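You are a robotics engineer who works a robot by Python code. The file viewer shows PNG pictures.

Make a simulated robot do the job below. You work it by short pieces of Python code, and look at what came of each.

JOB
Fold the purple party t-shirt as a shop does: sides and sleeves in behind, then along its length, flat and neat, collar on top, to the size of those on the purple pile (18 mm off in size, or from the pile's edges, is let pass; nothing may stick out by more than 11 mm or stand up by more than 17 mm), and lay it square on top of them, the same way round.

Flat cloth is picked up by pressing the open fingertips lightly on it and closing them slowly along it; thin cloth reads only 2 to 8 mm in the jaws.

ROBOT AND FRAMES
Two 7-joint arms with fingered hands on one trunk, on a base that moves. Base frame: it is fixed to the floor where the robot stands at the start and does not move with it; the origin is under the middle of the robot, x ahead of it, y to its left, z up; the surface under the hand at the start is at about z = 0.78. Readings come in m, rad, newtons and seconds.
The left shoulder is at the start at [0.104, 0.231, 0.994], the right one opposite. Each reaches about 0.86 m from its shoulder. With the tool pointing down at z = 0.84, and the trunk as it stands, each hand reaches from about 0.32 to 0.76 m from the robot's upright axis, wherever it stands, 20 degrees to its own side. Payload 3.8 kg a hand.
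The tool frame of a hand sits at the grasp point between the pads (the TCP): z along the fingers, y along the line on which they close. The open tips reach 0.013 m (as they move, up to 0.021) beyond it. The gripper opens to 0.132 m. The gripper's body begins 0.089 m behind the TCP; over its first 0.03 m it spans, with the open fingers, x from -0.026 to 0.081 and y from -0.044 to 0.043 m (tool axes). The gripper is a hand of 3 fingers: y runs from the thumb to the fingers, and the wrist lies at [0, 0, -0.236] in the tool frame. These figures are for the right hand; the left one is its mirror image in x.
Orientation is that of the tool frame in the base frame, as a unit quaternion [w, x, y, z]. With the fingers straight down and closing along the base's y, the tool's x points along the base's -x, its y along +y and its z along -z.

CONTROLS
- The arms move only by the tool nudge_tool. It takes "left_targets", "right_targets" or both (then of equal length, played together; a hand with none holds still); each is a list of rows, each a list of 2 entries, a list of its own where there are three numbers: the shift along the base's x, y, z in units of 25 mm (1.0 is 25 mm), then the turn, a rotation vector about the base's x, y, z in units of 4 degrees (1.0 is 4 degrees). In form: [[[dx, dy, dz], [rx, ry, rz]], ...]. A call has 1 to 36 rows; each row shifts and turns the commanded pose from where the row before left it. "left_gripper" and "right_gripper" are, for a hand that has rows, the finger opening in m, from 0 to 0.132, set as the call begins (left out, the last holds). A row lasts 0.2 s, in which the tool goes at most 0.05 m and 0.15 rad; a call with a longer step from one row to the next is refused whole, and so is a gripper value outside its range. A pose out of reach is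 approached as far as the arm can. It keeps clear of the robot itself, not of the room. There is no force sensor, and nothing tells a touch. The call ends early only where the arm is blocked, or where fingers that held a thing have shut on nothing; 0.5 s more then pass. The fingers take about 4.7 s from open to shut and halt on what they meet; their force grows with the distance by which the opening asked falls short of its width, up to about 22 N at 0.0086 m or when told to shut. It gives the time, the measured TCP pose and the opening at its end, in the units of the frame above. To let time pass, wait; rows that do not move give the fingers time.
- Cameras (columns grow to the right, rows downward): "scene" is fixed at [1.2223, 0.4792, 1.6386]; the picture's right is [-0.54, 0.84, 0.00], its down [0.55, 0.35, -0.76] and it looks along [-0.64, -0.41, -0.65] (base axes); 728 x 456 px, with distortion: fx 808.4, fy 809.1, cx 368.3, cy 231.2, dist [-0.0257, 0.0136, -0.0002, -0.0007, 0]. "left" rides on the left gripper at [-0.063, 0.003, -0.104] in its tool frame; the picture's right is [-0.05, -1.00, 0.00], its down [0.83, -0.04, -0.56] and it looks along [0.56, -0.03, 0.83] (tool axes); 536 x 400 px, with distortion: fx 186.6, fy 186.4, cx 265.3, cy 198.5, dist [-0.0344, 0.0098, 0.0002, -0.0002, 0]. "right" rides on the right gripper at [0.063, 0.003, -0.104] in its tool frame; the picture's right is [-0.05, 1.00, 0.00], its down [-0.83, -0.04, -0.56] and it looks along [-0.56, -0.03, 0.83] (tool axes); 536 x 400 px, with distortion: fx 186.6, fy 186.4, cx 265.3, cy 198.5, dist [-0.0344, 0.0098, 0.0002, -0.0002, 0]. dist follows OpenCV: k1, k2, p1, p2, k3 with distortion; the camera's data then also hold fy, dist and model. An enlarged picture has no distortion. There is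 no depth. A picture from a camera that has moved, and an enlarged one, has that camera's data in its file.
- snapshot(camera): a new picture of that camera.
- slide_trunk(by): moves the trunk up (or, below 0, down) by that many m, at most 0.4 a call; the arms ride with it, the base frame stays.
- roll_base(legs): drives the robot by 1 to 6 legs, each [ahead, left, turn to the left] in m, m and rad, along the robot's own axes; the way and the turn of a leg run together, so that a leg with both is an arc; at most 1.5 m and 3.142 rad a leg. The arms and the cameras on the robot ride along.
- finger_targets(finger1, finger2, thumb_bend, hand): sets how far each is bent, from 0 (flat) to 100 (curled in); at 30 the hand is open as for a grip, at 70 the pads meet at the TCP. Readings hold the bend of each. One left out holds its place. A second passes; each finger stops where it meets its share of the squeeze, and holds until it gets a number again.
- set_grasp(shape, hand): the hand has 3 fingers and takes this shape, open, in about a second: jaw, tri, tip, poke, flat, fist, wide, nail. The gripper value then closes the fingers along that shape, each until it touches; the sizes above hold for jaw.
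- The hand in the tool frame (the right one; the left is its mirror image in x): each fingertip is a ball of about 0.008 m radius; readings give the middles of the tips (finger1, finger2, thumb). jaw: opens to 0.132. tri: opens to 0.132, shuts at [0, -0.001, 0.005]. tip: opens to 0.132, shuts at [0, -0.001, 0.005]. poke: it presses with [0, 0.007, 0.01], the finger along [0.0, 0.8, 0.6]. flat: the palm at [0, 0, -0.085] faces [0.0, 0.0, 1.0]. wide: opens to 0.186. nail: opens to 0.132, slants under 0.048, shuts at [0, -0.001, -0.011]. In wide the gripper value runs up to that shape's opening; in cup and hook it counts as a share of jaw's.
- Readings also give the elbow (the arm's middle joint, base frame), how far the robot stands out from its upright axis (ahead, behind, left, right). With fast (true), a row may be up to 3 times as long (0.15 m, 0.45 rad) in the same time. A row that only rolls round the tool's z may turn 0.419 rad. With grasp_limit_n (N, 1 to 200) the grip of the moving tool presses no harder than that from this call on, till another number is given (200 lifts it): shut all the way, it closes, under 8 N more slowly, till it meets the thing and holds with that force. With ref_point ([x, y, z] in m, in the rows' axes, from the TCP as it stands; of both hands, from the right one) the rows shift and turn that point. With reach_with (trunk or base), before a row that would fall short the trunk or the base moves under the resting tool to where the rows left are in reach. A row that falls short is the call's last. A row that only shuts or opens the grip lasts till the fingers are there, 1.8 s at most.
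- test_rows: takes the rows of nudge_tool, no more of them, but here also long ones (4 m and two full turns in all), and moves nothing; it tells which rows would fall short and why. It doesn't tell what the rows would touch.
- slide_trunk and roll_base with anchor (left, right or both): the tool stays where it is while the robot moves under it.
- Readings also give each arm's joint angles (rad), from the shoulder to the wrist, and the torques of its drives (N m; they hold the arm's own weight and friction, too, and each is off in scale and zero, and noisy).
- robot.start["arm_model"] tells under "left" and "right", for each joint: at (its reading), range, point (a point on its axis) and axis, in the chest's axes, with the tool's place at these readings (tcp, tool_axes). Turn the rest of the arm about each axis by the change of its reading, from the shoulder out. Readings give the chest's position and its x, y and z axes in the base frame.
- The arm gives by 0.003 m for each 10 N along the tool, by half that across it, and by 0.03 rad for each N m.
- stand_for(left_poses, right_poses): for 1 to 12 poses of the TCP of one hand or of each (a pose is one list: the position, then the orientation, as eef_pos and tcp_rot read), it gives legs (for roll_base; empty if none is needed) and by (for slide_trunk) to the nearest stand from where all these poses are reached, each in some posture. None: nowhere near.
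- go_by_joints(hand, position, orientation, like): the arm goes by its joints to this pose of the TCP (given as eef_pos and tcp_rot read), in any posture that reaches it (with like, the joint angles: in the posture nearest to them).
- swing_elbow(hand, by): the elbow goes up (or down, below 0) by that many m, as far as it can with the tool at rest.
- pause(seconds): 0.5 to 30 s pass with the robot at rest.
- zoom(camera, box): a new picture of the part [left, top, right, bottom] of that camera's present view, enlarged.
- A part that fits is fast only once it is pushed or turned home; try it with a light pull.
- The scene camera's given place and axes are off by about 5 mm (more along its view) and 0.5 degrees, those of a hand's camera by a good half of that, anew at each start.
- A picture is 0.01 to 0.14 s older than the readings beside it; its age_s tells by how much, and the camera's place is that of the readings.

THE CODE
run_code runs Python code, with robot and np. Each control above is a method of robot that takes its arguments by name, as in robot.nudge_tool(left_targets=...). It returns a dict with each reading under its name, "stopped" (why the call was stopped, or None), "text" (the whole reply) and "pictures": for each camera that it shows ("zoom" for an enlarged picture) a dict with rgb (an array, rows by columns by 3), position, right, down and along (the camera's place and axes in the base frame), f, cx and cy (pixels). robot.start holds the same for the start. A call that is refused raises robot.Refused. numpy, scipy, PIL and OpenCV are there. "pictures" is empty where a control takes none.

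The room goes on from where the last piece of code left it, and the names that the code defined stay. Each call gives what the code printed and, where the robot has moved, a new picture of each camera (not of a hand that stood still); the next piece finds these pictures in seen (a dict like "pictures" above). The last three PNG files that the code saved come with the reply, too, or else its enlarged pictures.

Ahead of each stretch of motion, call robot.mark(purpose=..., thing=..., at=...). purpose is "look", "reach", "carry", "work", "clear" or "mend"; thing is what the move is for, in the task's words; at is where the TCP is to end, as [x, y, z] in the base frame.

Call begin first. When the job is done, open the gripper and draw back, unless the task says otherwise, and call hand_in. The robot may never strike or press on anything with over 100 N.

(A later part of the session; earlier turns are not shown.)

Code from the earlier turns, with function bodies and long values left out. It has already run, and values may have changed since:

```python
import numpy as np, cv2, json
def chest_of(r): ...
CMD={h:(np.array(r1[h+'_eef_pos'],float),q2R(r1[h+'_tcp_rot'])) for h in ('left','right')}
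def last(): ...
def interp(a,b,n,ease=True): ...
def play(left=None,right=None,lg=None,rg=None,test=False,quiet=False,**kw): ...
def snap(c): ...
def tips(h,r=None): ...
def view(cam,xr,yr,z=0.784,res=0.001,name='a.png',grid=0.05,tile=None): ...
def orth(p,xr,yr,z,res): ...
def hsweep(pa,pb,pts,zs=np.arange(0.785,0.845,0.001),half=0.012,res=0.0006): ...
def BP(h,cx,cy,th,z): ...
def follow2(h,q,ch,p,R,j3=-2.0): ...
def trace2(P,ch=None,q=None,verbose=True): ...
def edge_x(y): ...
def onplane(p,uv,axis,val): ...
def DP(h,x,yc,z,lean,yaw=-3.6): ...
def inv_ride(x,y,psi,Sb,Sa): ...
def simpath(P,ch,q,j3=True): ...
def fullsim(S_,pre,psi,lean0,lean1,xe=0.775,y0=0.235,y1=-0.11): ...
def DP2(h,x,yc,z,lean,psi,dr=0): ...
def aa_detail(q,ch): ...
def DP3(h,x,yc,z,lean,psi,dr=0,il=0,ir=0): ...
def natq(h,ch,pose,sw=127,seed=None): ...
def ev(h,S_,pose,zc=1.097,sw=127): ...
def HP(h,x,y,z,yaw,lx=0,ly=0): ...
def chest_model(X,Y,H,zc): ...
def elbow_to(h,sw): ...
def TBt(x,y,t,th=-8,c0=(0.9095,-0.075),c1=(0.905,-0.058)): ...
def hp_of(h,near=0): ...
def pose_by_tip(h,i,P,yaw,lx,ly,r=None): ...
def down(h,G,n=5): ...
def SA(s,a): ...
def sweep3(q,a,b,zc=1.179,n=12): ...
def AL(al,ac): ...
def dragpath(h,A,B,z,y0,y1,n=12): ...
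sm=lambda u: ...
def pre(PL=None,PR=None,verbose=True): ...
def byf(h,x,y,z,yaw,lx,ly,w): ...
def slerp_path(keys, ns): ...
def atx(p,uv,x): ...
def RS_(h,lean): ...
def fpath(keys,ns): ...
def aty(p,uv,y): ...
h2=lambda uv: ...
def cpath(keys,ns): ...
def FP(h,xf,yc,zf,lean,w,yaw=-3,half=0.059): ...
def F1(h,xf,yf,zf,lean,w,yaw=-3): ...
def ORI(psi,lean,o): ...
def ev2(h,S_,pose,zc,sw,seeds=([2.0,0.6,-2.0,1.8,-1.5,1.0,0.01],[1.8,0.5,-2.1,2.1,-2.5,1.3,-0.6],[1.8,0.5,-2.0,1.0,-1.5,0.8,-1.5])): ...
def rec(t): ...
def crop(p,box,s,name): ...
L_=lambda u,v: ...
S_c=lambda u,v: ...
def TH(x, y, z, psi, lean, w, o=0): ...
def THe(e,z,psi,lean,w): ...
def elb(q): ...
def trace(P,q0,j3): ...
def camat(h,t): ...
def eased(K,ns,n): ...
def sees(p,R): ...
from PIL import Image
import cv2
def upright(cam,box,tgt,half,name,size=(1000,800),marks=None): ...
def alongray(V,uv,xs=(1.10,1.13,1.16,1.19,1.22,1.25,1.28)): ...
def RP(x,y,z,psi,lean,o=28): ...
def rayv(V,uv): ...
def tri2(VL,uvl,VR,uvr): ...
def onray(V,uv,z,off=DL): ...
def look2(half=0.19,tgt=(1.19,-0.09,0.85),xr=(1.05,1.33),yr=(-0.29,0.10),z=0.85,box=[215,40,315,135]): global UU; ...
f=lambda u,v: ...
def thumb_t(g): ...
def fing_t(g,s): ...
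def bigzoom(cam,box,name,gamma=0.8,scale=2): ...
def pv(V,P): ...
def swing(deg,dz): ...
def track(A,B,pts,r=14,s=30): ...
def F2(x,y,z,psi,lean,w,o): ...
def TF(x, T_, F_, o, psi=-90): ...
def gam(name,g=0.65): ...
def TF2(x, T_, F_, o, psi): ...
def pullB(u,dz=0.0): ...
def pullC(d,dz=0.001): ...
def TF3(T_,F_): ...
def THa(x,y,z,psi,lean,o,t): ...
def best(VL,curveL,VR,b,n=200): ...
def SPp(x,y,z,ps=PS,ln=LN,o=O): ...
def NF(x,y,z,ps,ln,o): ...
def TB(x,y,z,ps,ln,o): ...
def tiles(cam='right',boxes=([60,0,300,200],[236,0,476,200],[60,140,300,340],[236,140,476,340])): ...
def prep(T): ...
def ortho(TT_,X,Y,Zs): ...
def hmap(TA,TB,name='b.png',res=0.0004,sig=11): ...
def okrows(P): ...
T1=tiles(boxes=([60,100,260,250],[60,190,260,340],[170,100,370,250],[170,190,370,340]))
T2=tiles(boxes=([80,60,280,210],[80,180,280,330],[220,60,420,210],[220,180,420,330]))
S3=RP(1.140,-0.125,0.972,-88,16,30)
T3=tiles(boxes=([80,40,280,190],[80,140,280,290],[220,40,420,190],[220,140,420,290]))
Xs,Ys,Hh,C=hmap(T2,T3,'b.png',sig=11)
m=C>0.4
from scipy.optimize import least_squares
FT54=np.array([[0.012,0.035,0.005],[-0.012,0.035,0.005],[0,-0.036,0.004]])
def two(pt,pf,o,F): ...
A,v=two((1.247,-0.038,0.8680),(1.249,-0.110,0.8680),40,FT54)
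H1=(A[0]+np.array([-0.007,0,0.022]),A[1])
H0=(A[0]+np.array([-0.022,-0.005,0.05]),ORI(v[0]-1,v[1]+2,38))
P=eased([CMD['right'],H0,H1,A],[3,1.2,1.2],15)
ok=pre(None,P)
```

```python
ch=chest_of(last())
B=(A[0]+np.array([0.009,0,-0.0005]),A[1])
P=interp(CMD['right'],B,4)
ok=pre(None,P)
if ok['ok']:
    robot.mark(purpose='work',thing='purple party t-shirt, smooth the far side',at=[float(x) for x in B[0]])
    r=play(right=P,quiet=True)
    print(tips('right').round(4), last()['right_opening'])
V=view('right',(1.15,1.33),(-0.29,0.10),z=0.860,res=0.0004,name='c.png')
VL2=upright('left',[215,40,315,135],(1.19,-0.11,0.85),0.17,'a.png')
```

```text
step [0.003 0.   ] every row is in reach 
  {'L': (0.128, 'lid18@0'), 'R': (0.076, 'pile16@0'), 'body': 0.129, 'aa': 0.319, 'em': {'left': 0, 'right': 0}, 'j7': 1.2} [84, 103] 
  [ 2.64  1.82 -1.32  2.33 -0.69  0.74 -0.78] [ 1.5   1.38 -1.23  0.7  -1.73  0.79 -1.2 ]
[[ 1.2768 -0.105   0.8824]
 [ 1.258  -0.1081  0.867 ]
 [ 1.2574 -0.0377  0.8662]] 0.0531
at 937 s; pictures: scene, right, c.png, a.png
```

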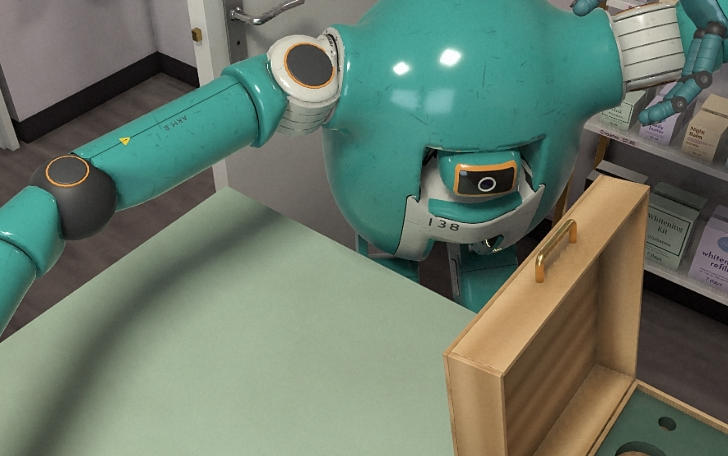

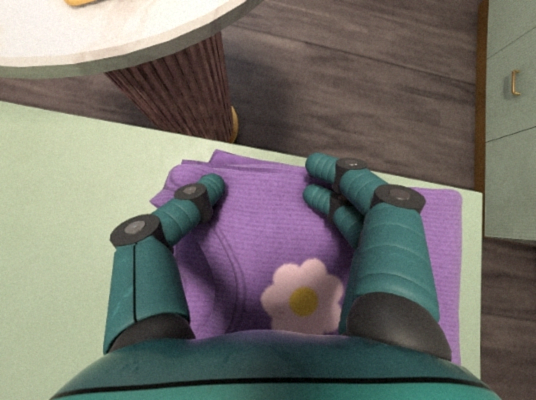

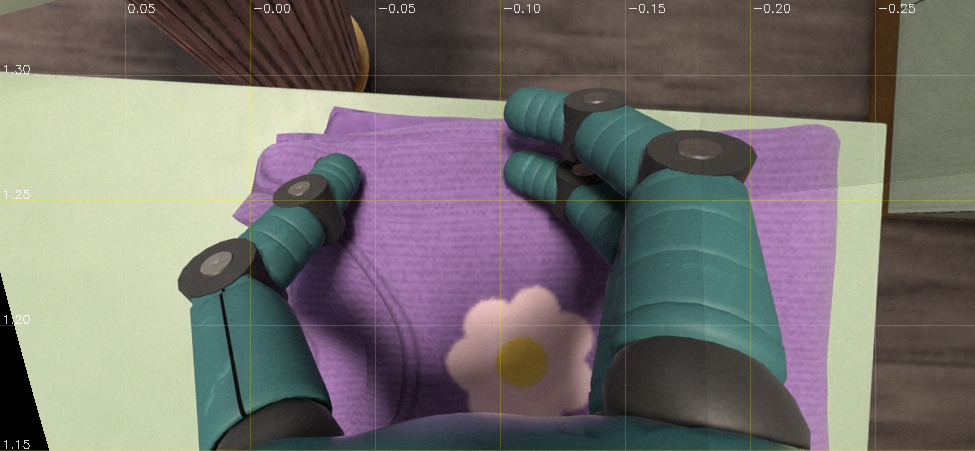

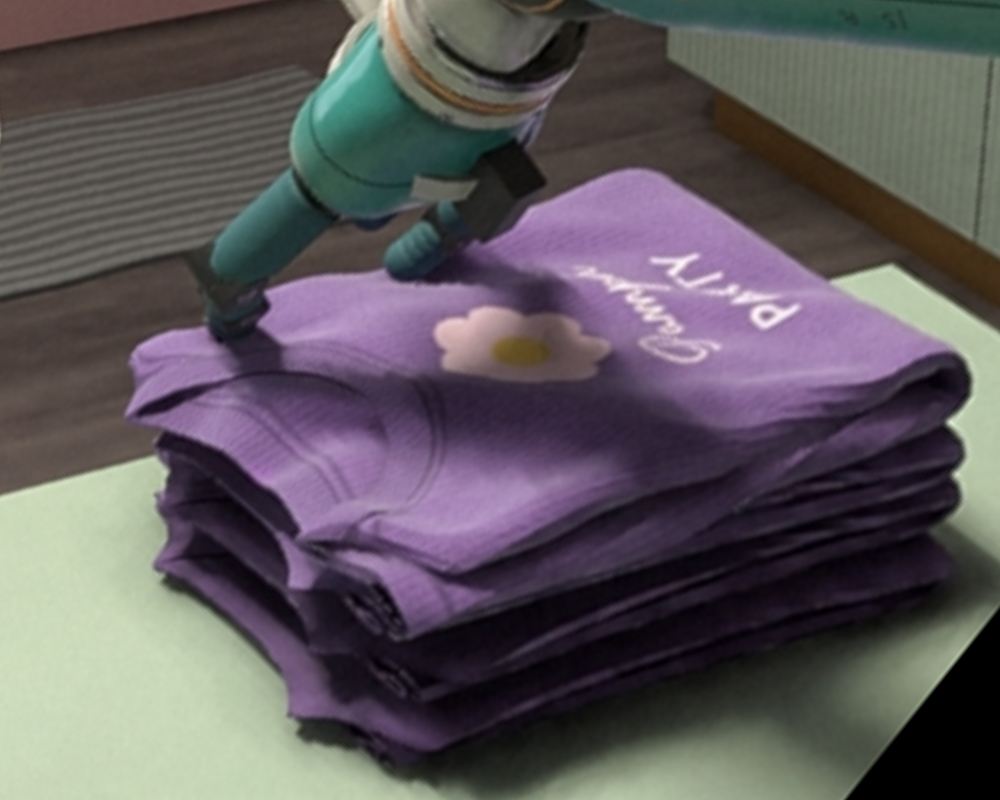

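```python
ch=chest_of(last())
B=(A[0]+np.array([0.016,0,-0.001]),A[1])
P=interp(CMD['right'],B,4)
ok=pre(None,P)
if ok['ok']:
    robot.mark(purpose='work',thing='purple party t-shirt, smooth the far side',at=[float(x) for x in B[0]])
    r=play(right=P,quiet=True)
    print(tips('right').round(4), last()['right_opening'])
V=view('right',(1.15,1.33),(-0.29,0.10),z=0.860,res=0.0004,name='c.png')
VL2=upright('left',[215,40,315,135],(1.19,-0.11,0.85),0.17,'a.png')
VR=bigzoom('right',[150,110,330,245],'b.png',gamma=0.9,scale=2)
```

```text
step [0.002 0.   ] every row is in reach 
  {'L': (0.128, 'lid18@0'), 'R': (0.075, 'pile16@1'), 'body': 0.129, 'aa': 0.319, 'em': {'left': 0, 'right': 0}, 'j7': 1.28} [84, 101] 
  [ 2.64  1.82 -1.32  2.33 -0.69  0.74 -0.78] [ 1.52  1.33 -1.21  0.6  -1.71  0.79 -1.28]
[[ 1.2835 -0.1045  0.8817]
 [ 1.2647 -0.1076  0.8663]
 [ 1.2625 -0.0371  0.8666]] 0.0542
at 939 s; pictures: scene, right, c.png, a.png, b.png
```

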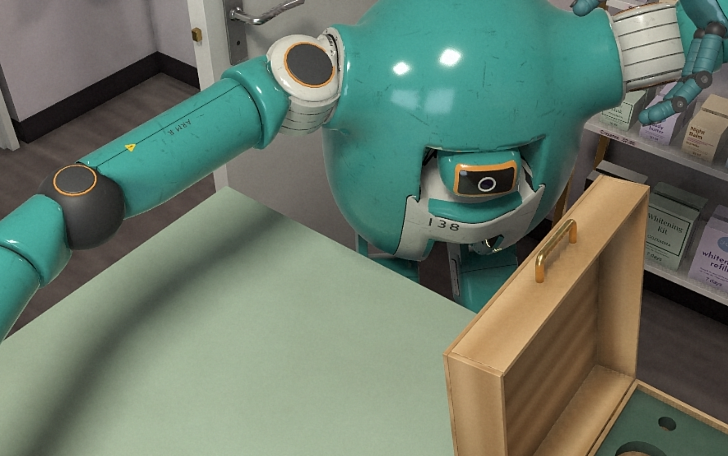

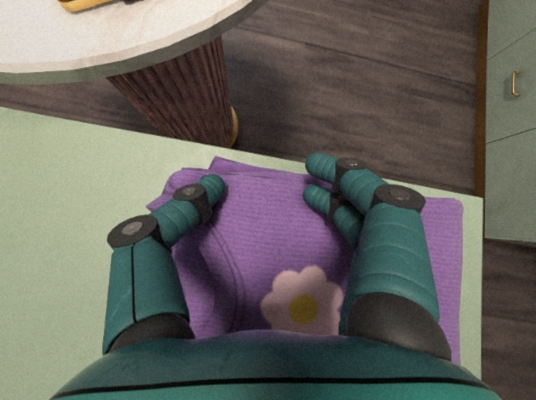

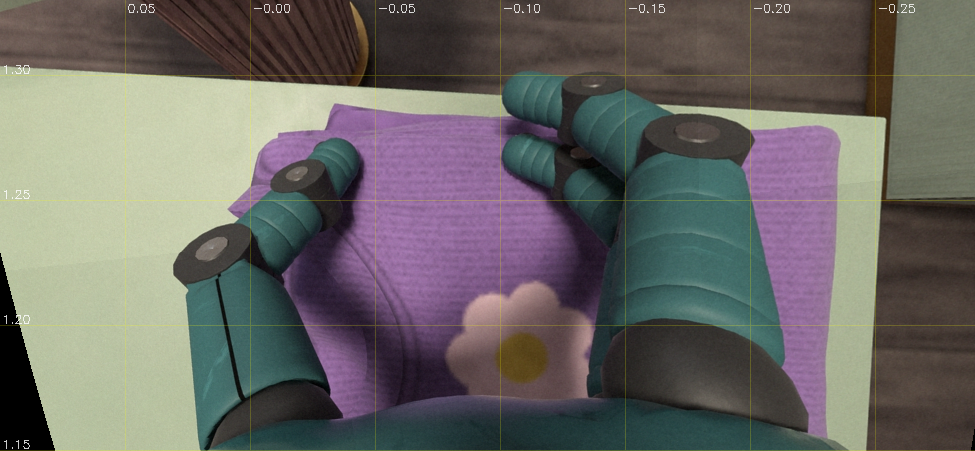

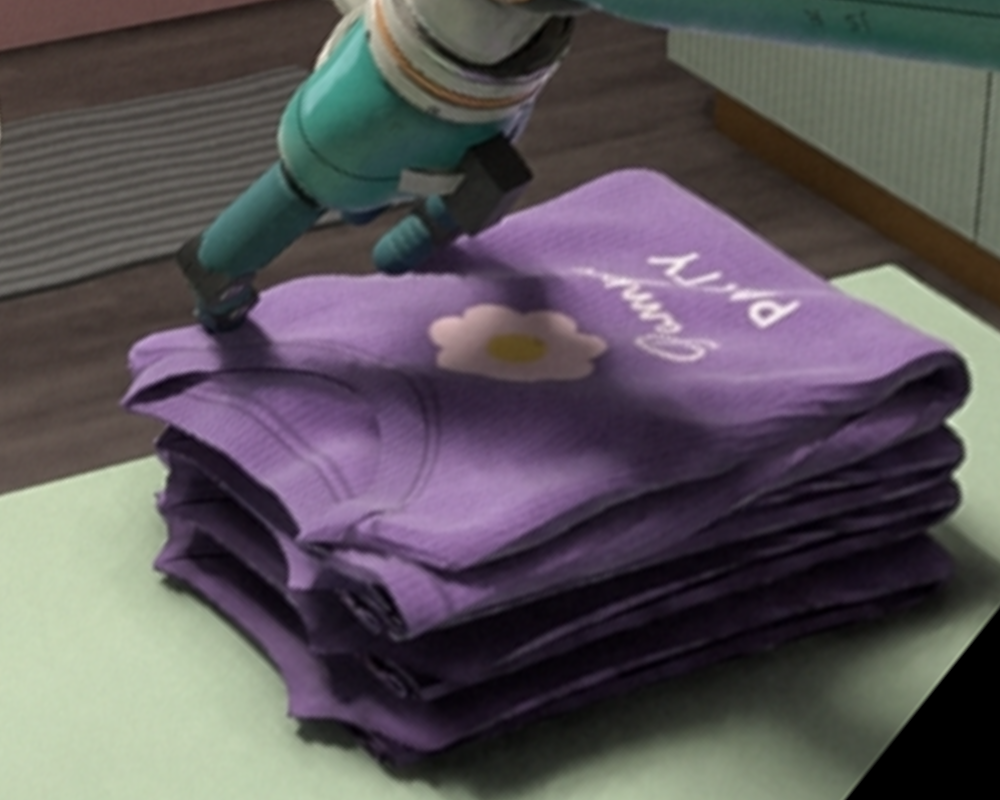

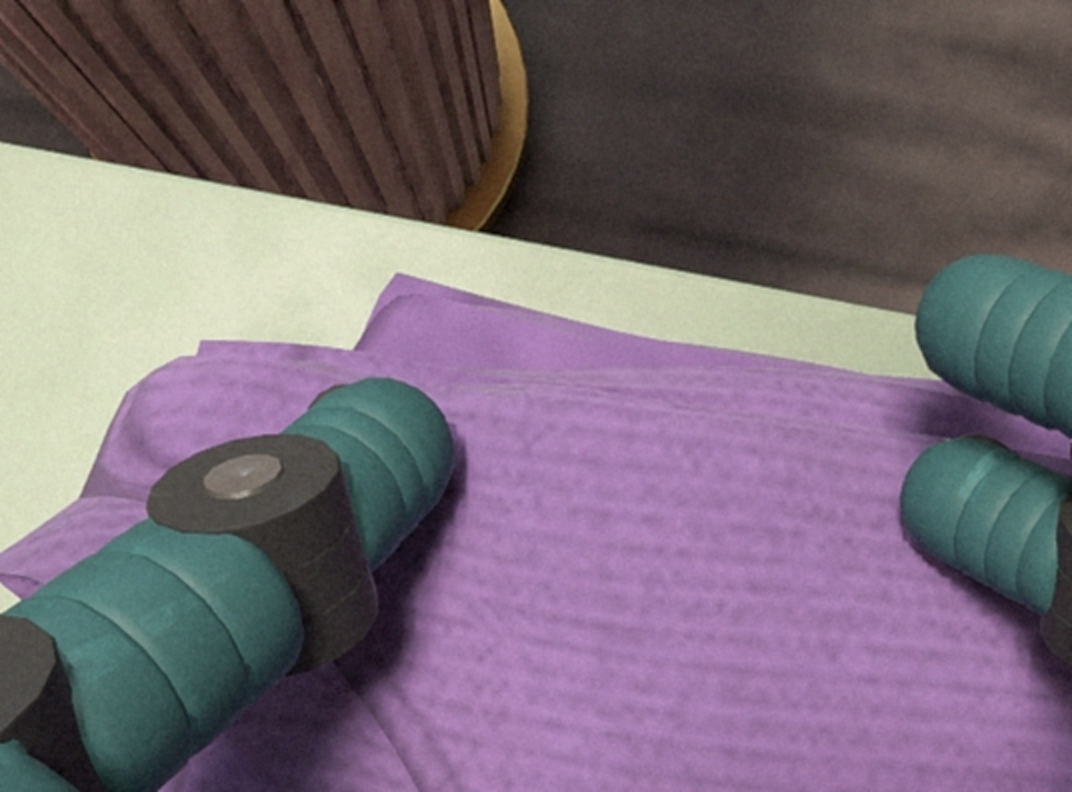

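```python
ch=chest_of(last())
U=(CMD['right'][0]+np.array([0.0,0,0.022]),CMD['right'][1])
S2=RP(1.205,-0.095,0.962,-85,14,32)
P=eased([CMD['right'],U,(U[0]+np.array([-0.010,-0.003,0.028]),ORI(-83,9,38)),S2],[1,1,2.2],13)
ok=pre(None,P)
if ok['ok']:
    robot.mark(purpose='clear',thing='purple party t-shirt',at=[float(x) for x in S2[0]])
    r=play(right=P,quiet=True)
    print(tips('right').round(4), last()['right_opening'])
T2=tiles(boxes=([80,60,280,210],[80,180,280,330],[220,60,420,210],[220,180,420,330]))
V=view('right',(1.05,1.33),(-0.29,0.10),z=0.862,res=0.0004,name='c.png')
VL2=upright('left',[215,40,315,135],(1.19,-0.11,0.85),0.17,'a.png')
```

```text
step [0.016 0.033] every row is in reach 
  {'L': (0.128, 'lid18@0'), 'R': (0.076, 'pile16@0'), 'body': 0.129, 'aa': 0.318, 'em': {'left': 0, 'right': 0}, 'j7': 1.28} [84, 99] 
  [ 2.64  1.82 -1.32  2.33 -0.69  0.74 -0.78] [ 1.71  1.55 -1.29  0.97 -1.86  1.2  -1.08]
[[ 1.2219 -0.1268  0.9716]
 [ 1.2012 -0.1302  0.9591]
 [ 1.2043 -0.0604  0.9495]] 0.0542
at 943 s; pictures: scene, right, c.png, a.png
```

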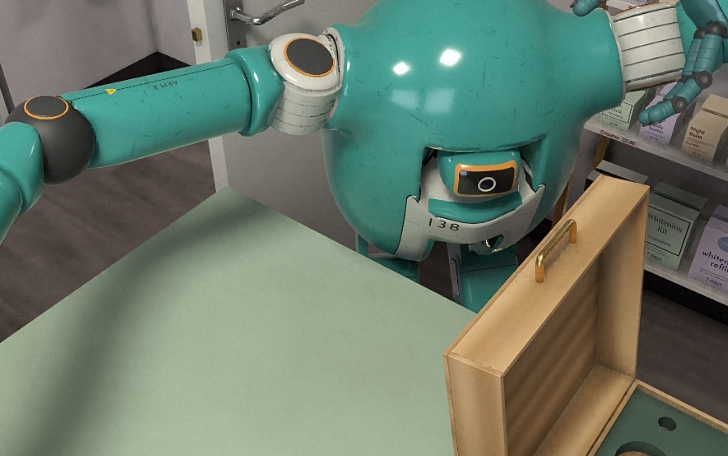

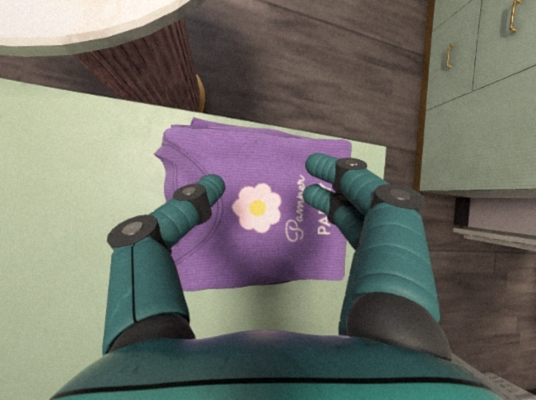

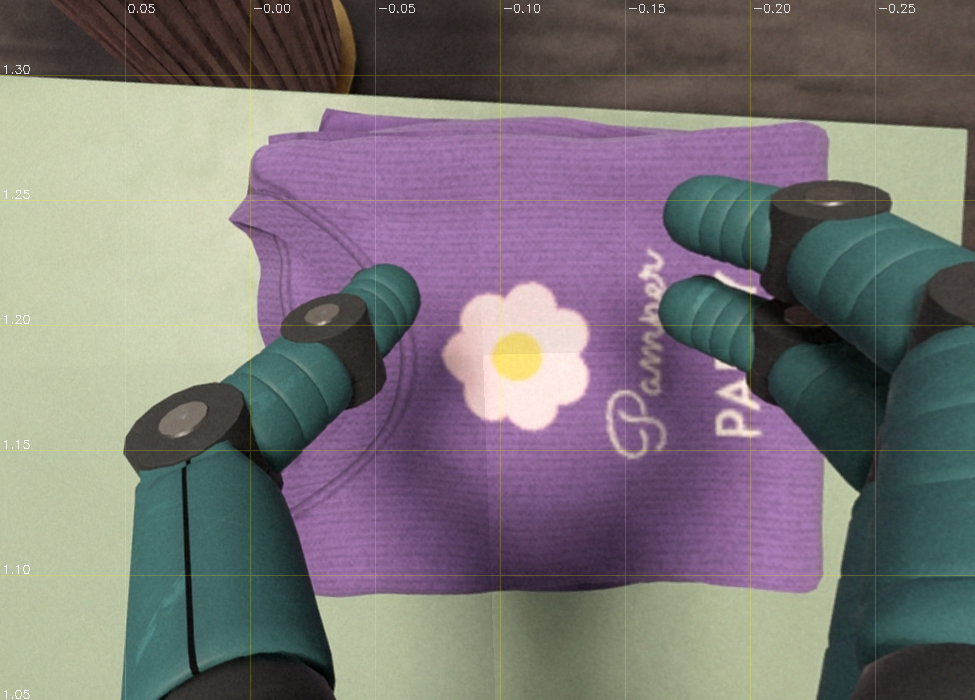

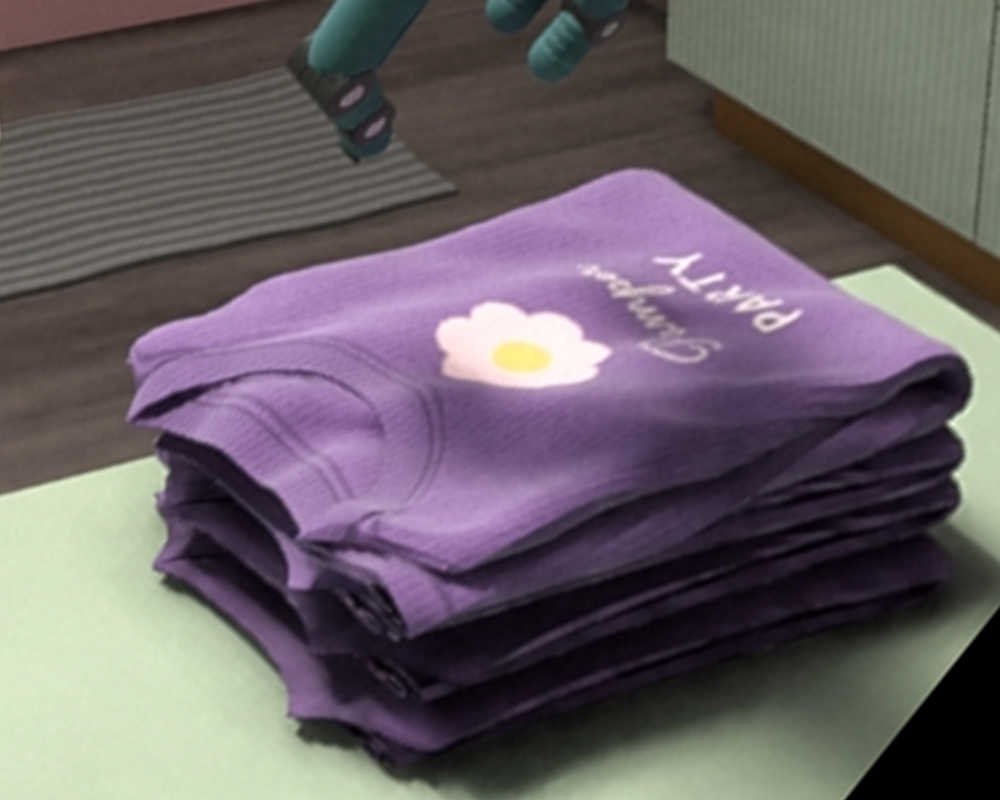

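```python
ch=chest_of(last())
S3=RP(1.135,-0.105,0.972,-88,12,30)
P=interp(CMD['right'],S3,10)
ok=pre(None,P)
if ok['ok']:
    robot.mark(purpose='clear',thing='purple party t-shirt',at=[float(v) for v in S3[0]])
    r=play(right=P,rg=0.11,quiet=True)
    print(tips('right').round(4), last()['right_opening'])
T3=tiles(boxes=([80,40,280,190],[80,140,280,290],[220,40,420,190],[220,140,420,290]))
print(np.array(T2[0]['position']),np.array(T3[0]['position']))
Xs,Ys,Hh,C=hmap(T2,T3,'b.png',sig=11)
m=C>0.4; print(np.percentile(Hh[m],[5,25,50,75,90,95,99]))
V=view('right',(1.05,1.33),(-0.29,0.10),z=0.862,res=0.0004,name='c.png')
```

```text
step [0.009 0.01 ] every row is in reach 
  {'L': (0.127, 'lid18@0'), 'R': (0.17, 'pile16@0'), 'body': 0.129, 'aa': 0.318, 'em': {'left': 0, 'right': 0}, 'j7': 1.06} [84, 101] 
  [ 2.64  1.82 -1.32  2.33 -0.69  0.74 -0.78] [ 1.68  1.76 -1.27  1.37 -1.83  1.3  -0.83]
[[ 1.1506 -0.1651  0.985 ]
 [ 1.1294 -0.1683  0.9729]
 [ 1.1351 -0.0414  0.9534]] 0.1107
[ 1.2007 -0.0687  1.081 ] [ 1.1367 -0.0825  1.0911]
[0.8585 0.864  0.8675 0.8705 0.8725 0.8735 0.8745]
at 946 s; pictures: scene, right, b.png, c.png
```

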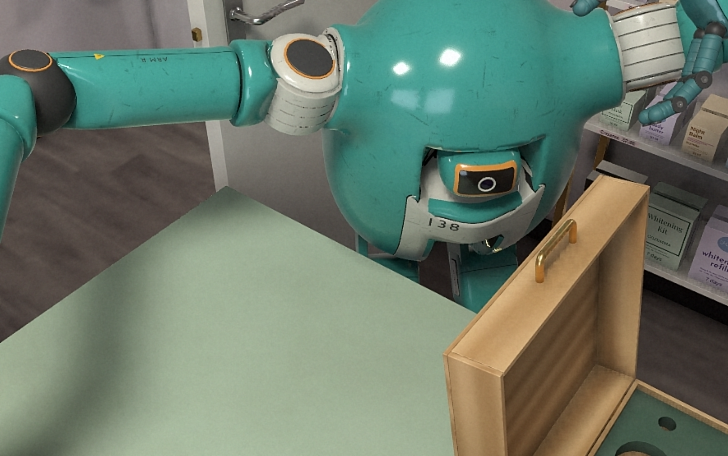

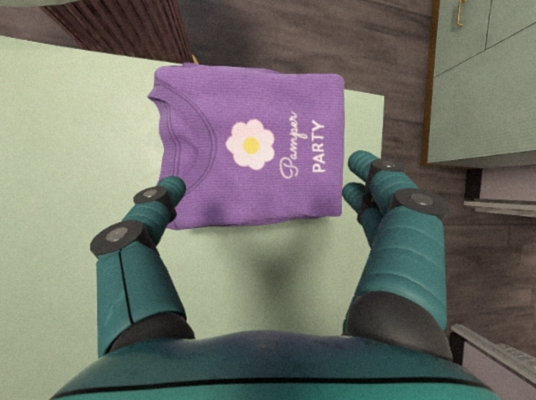

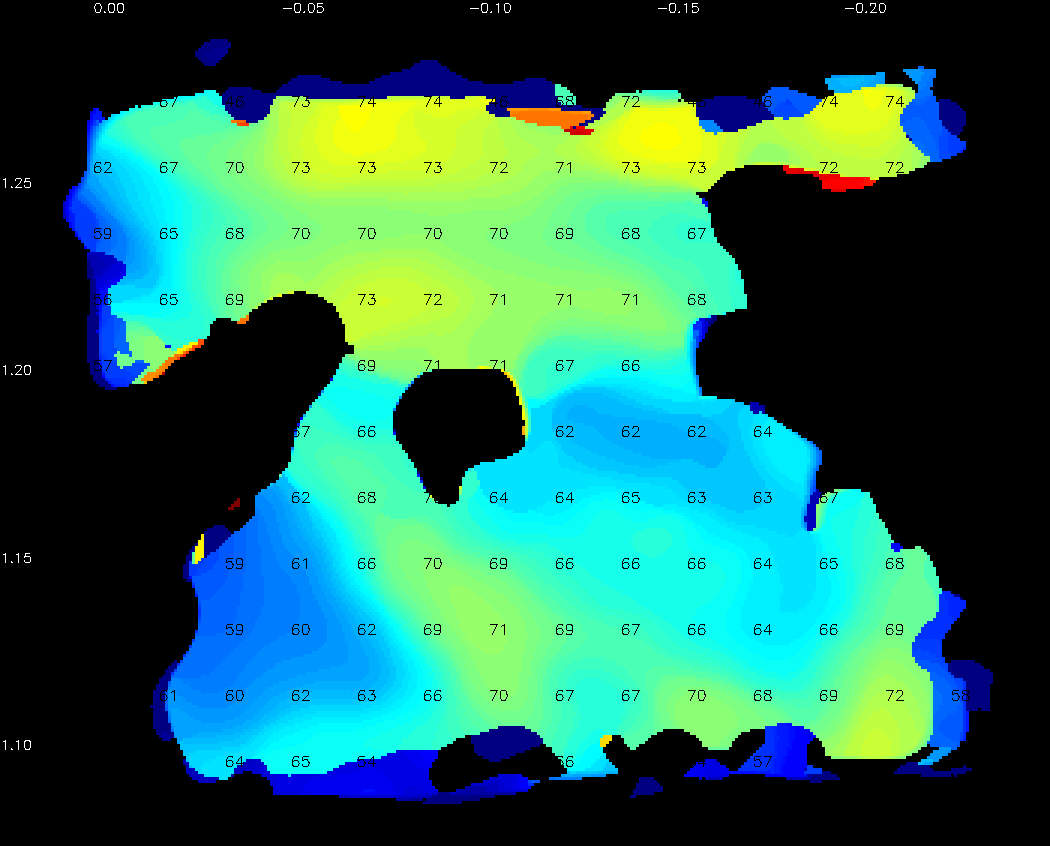

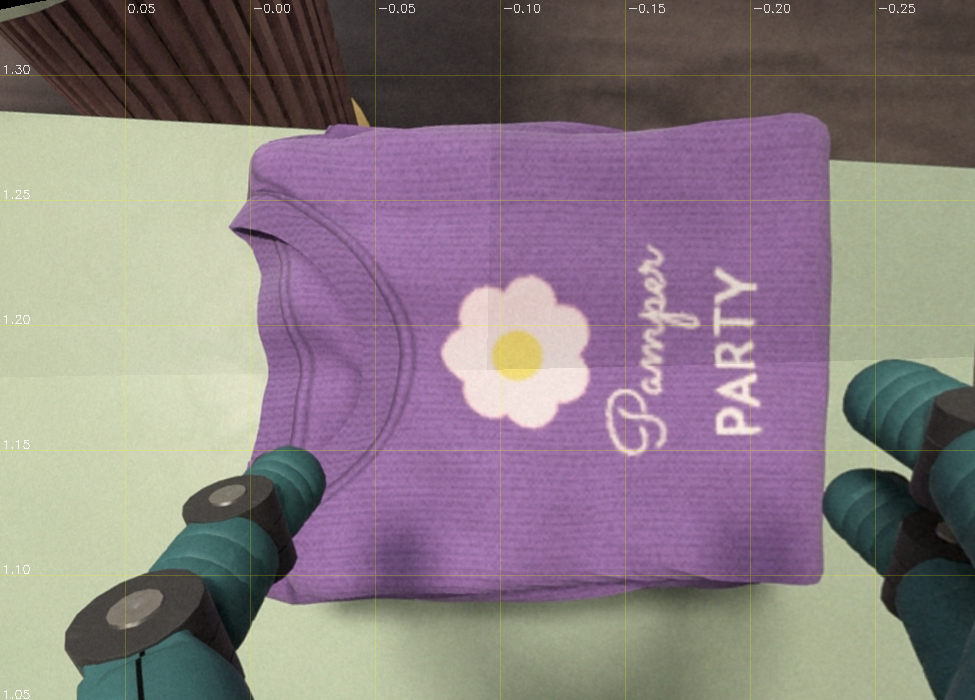

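```python
VL=upright('left',[245,85,290,130],(1.115,-0.015,0.855),0.055,'a.png')
Image.fromarray((255*(VL['rgb']/255.)**0.7).astype('uint8')).save('a.png')
Z=T1[1]; im=Z['rgb']; print(im.shape)
VR=dict(Z); s=2
VR['rgb']=cv2.resize(im,None,fx=s,fy=s,interpolation=cv2.INTER_CUBIC); VR['f']=Z['f']*s; VR['cx']=(Z['cx']+0.5)*s-0.5; VR['cy']=(Z['cy']+0.5)*s-0.5
Image.fromarray((255*(VR['rgb']/255.)**0.7).astype('uint8')).save('b.png')
```

```text
(396, 536, 3)
at 946 s; pictures: a.png, b.png
```

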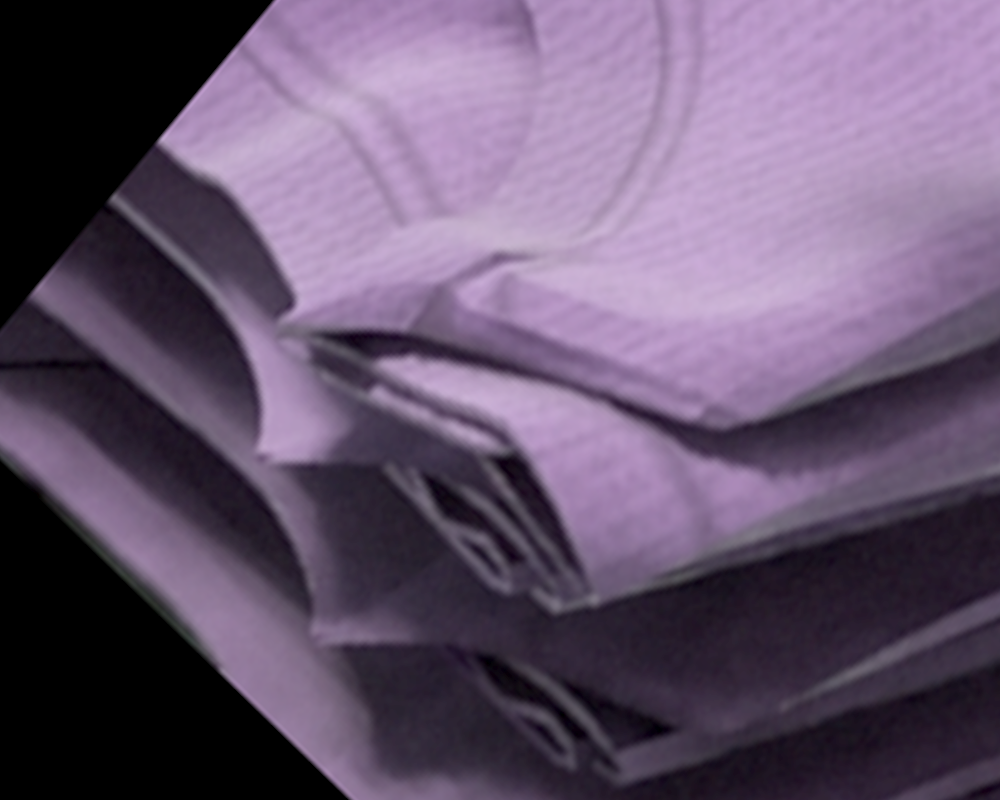

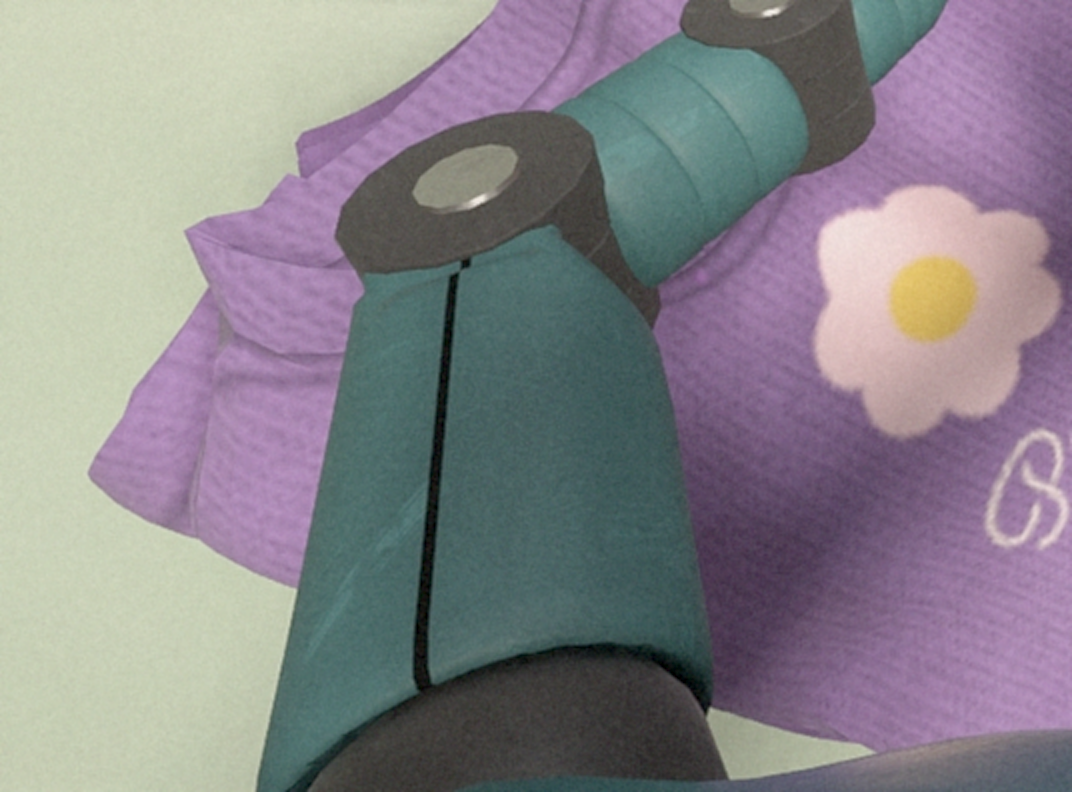

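```python
for n,a,b in [('tip',(276,326),(186,232)),('hem',(556,606),(88,472)),('hem top',(592,592),(92,468)),('shoulder',(715,425),(192,532))]:
    print(n,tri2(VL,a,VR,b))
for n,uv,z in [('pile3 tip',(258,458),0.838),('pile3 hem',(512,590),0.830),('pile3 sh',(715,725),0.830),('pile2 tip',(312,635),0.817),('pile2 hem',(618,778),0.808)]:
    print(n,[onray(VL,uv,z+d).tolist() for d in (-0.006,0,0.006)])
```

```text
tip (array([1.134, 0.014, 0.856]), 0.0031)
hem (array([1.088, 0.004, 0.842]), 0.0037)
hem top (array([1.088, 0.002, 0.843]), 0.0015)
shoulder (array([ 1.092, -0.016,  0.857]), 0.0019)
pile3 tip [[1.147, 0.013, 0.832], [1.138, 0.018, 0.838], [1.13, 0.022, 0.844]]
pile3 hem [[1.119, -0.004, 0.824], [1.111, 0.001, 0.83], [1.103, 0.005, 0.836]]
pile3 sh [[1.084, -0.009, 0.824], [1.076, -0.004, 0.83], [1.068, 0.0, 0.836]]
pile2 tip [[1.139, 0.01, 0.811], [1.131, 0.015, 0.817], [1.123, 0.019, 0.823]]
pile2 hem [[1.108, -0.012, 0.802], [1.1, -0.007, 0.808], [1.093, -0.002, 0.814]]
at 946 s; pictures: none, as the robot has not moved
```

```python
VL3=upright('left',[280,60,325,105],(1.11,-0.21,0.83),0.075,'a.png')
Image.fromarray((255*(VL3['rgb']/255.)**0.7).astype('uint8')).save('a.png')
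VR3=bigzoom('right',[260,150,380,240],'b.png',gamma=0.7,scale=2)
```

```text
at 946 s; pictures: a.png, b.png
```

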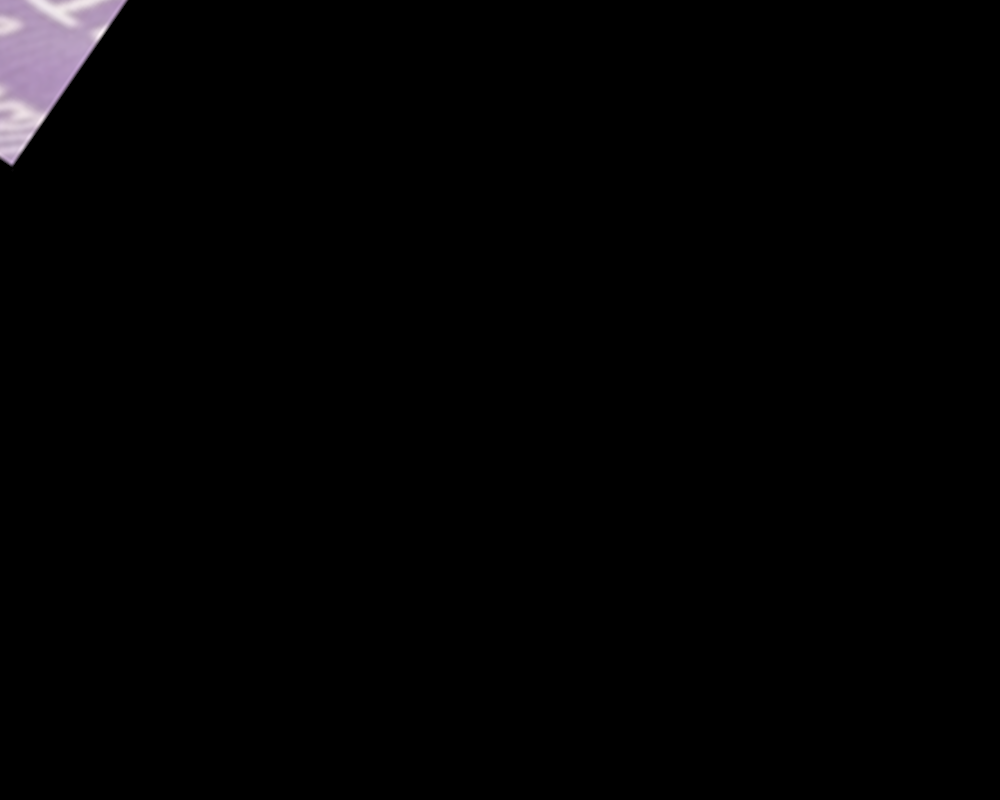

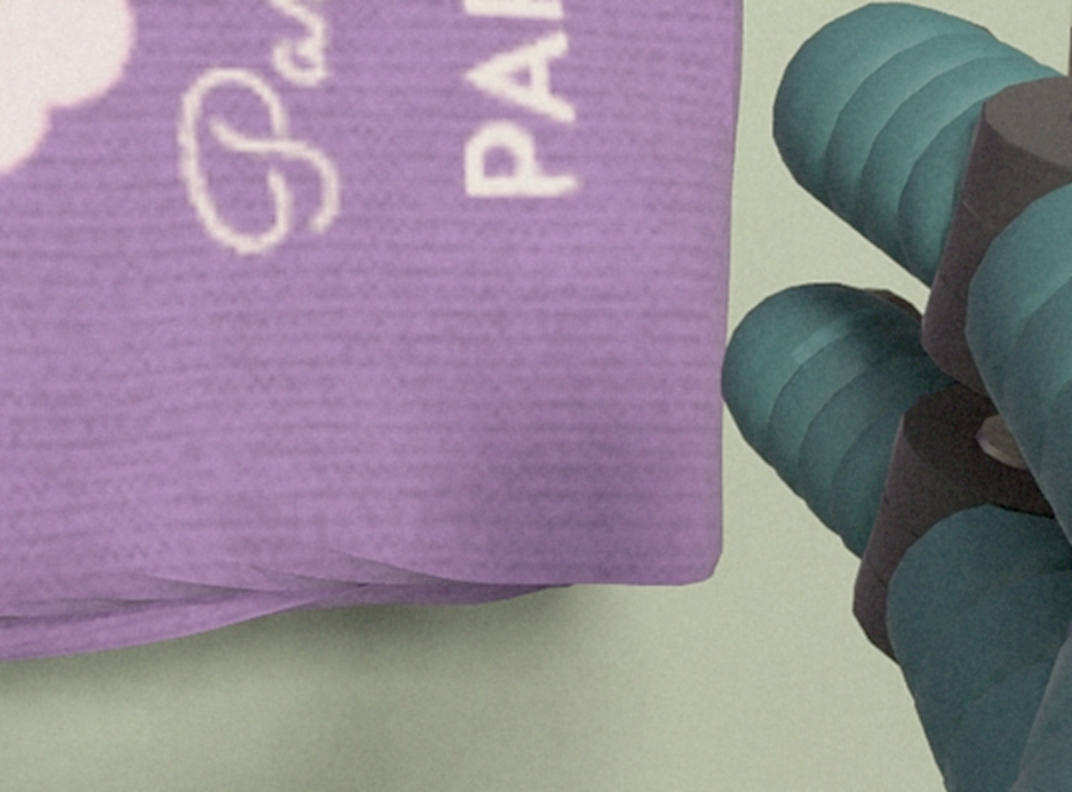

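```python
b=snap('left')
def pj(b,P):
    q=np.array(P)-np.array(b['position']); z=q@np.array(b['along']); return (b['cx']+b['f']*(q@np.array(b['right']))/z, b['cy']+b['f']*(q@np.array(b['down']))/z)
u,v=pj(b,(1.10,-0.22,0.83)); print(u,v)
VL3=upright('left',[int(u-22),int(v-22),int(u+22),int(v+22)],(1.10,-0.22,0.83),0.06,'a.png')
Image.fromarray((255*(VL3['rgb']/255.)**0.7).astype('uint8')).save('a.png')
```

```text
275.0537402499634 124.33898737949119
at 946 s; pictures: a.png
```

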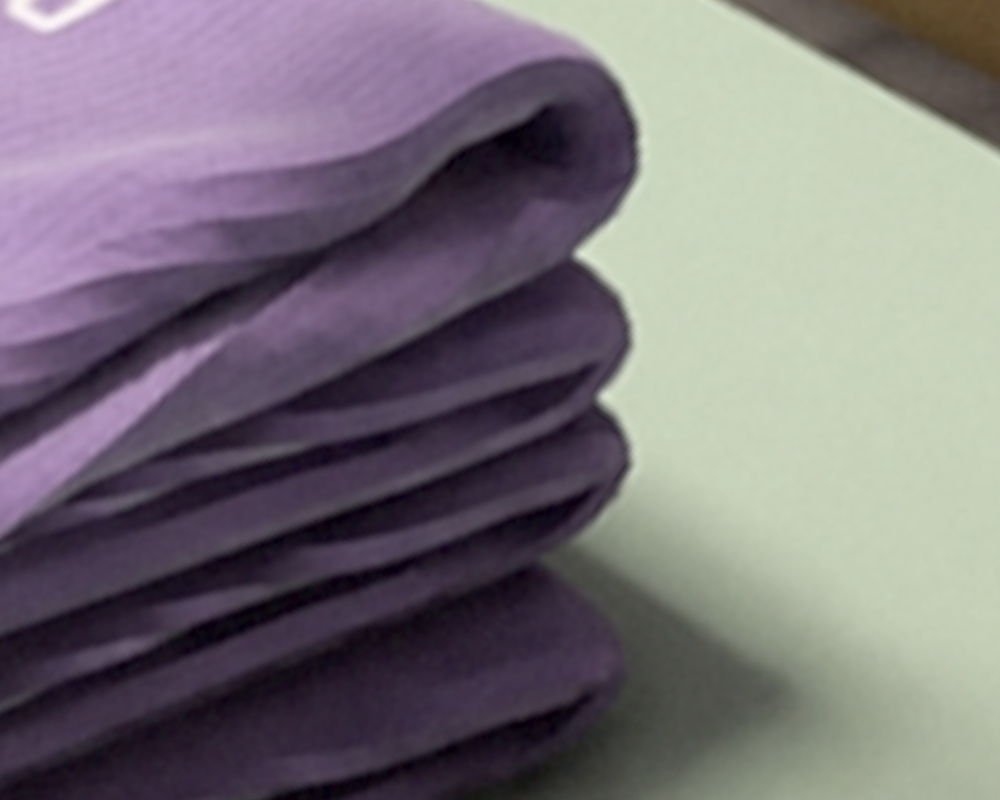

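```python
ch=chest_of(last()); FT=np.array(last()['right_fingertips']); print(FT)
A=TB(1.1150,-0.0400,0.8612,-90,22,18)
H1=TB(1.117,-0.044,0.880,-90,21,19)
B=TB(1.1120,-0.0335,0.8608,-90,22,18)
P=eased([CMD['right'],H1,A],[3,1.4],11)+interp(A,B,3)
ok=pre(None,P)
if ok['ok']:
    robot.mark(purpose='work',thing='purple party t-shirt, smooth the near shoulder',at=[float(x) for x in B[0]])
    r=play(right=P,quiet=True)
    print(tips('right').round(4), last()['right_opening'])
VL=upright('left',[245,85,290,130],(1.115,-0.015,0.855),0.055,'a.png')
Image.fromarray((255*(VL['rgb']/255.)**0.7).astype('uint8')).save('a.png')
VL2=upright('left',[215,40,315,135],(1.19,-0.11,0.85),0.17,'b.png')
```

```text
[[ 0.0122  0.0629  0.0052]
 [-0.0124  0.0629  0.0053]
 [-0.0003 -0.0651  0.0044]]
step [0.013 0.054] every row is in reach 
  {'L': (0.128, 'lid18@0'), 'R': (0.103, 'pile16@10'), 'body': 0.129, 'aa': 0.318, 'em': {'left': 0, 'right': 0}, 'j7': 0.83} [84, 104] 
  [ 2.64  1.82 -1.32  2.33 -0.69  0.74 -0.78] [ 1.63  1.55 -1.33  1.23 -1.86  1.48 -0.79]
[[ 1.1246 -0.1503  0.9108]
 [ 1.1013 -0.1532  0.9035]
 [ 1.1127 -0.0327  0.8602]] 0.1103
at 950 s; pictures: scene, right, a.png, b.png
```

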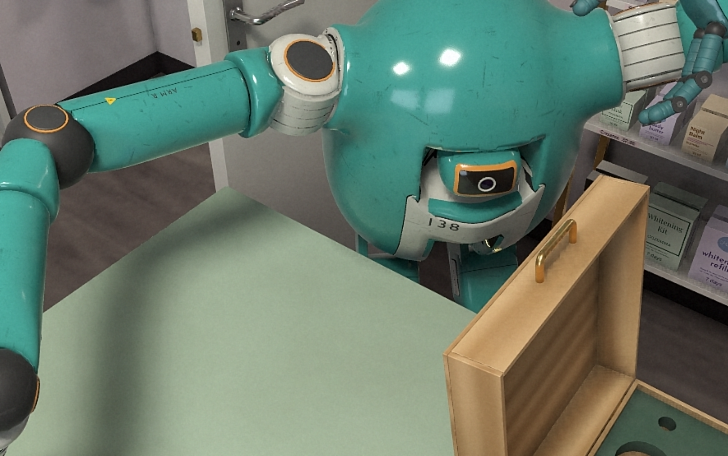

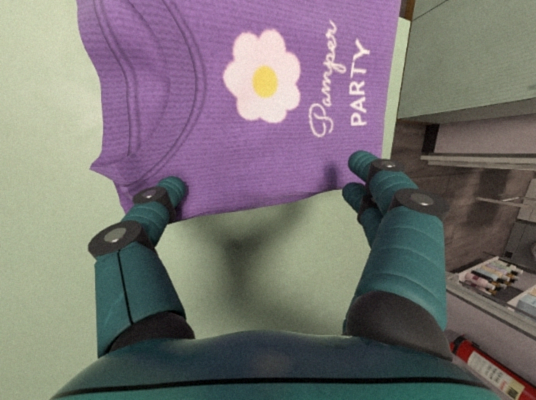

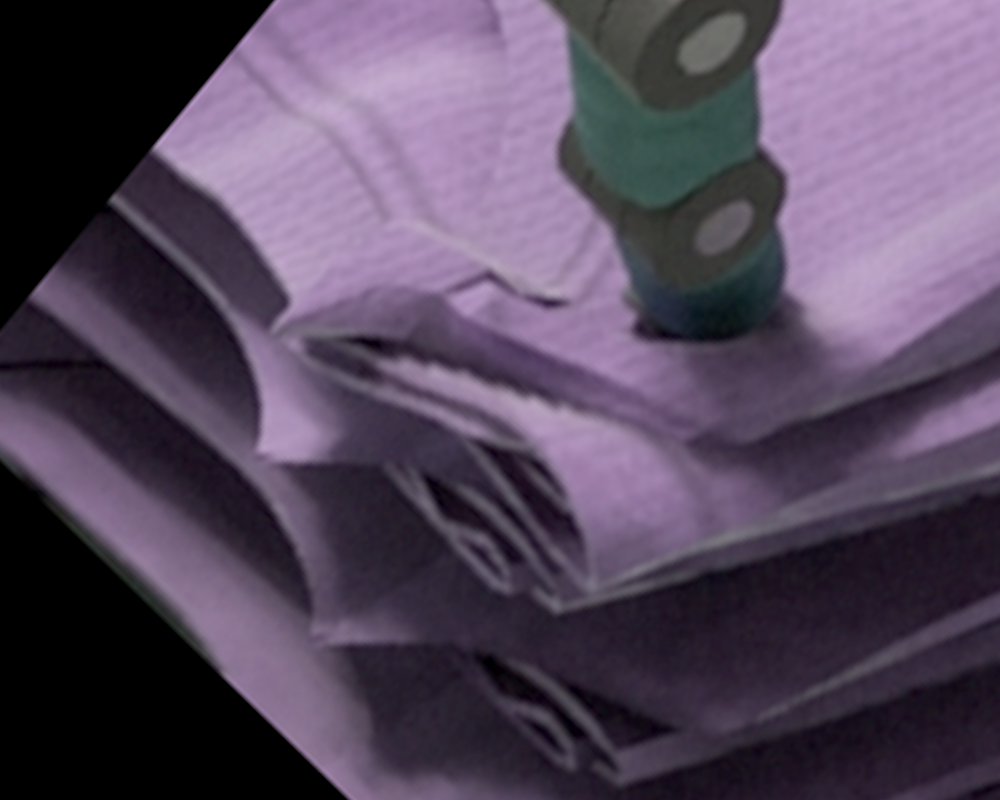

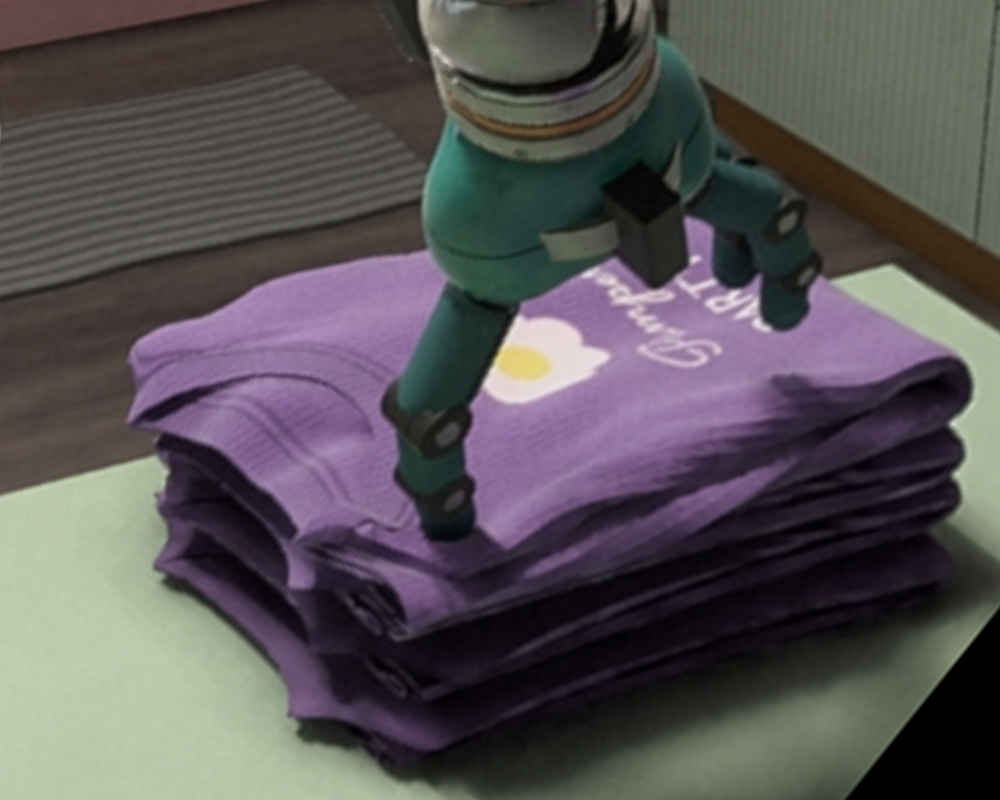

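```python
ch=chest_of(last())
B=TB(1.1085,-0.0250,0.8608,-90,22,18)
P=interp(CMD['right'],B,4)
ok=pre(None,P)
if ok['ok']:
    robot.mark(purpose='work',thing='purple party t-shirt, smooth the near shoulder',at=[float(x) for x in B[0]])
    r=play(right=P,quiet=True)
    print(tips('right').round(4), last()['right_opening'])
VL=upright('left',[245,85,290,130],(1.115,-0.015,0.855),0.055,'a.png')
Image.fromarray((255*(VL['rgb']/255.)**0.7).astype('uint8')).save('a.png')
VL2=upright('left',[215,40,315,135],(1.19,-0.11,0.85),0.17,'b.png')
V=view('right',(1.05,1.30),(-0.29,0.10),z=0.858,res=0.0004,name='c.png')
```

```text
step [0.003 0.   ] every row is in reach 
  {'L': (0.127, 'lid18@0'), 'R': (0.103, 'pile16@0'), 'body': 0.129, 'aa': 0.319, 'em': {'left': 0, 'right': 0}, 'j7': 0.78} [84, 103] 
  [ 2.64  1.82 -1.32  2.33 -0.69  0.74 -0.78] [ 1.62  1.54 -1.3   1.25 -1.87  1.49 -0.77]
[[ 1.1216 -0.1425  0.9115]
 [ 1.0983 -0.1454  0.9042]
 [ 1.1096 -0.0249  0.8607]] 0.1111
at 953 s; pictures: scene, right, a.png, b.png, c.png
```

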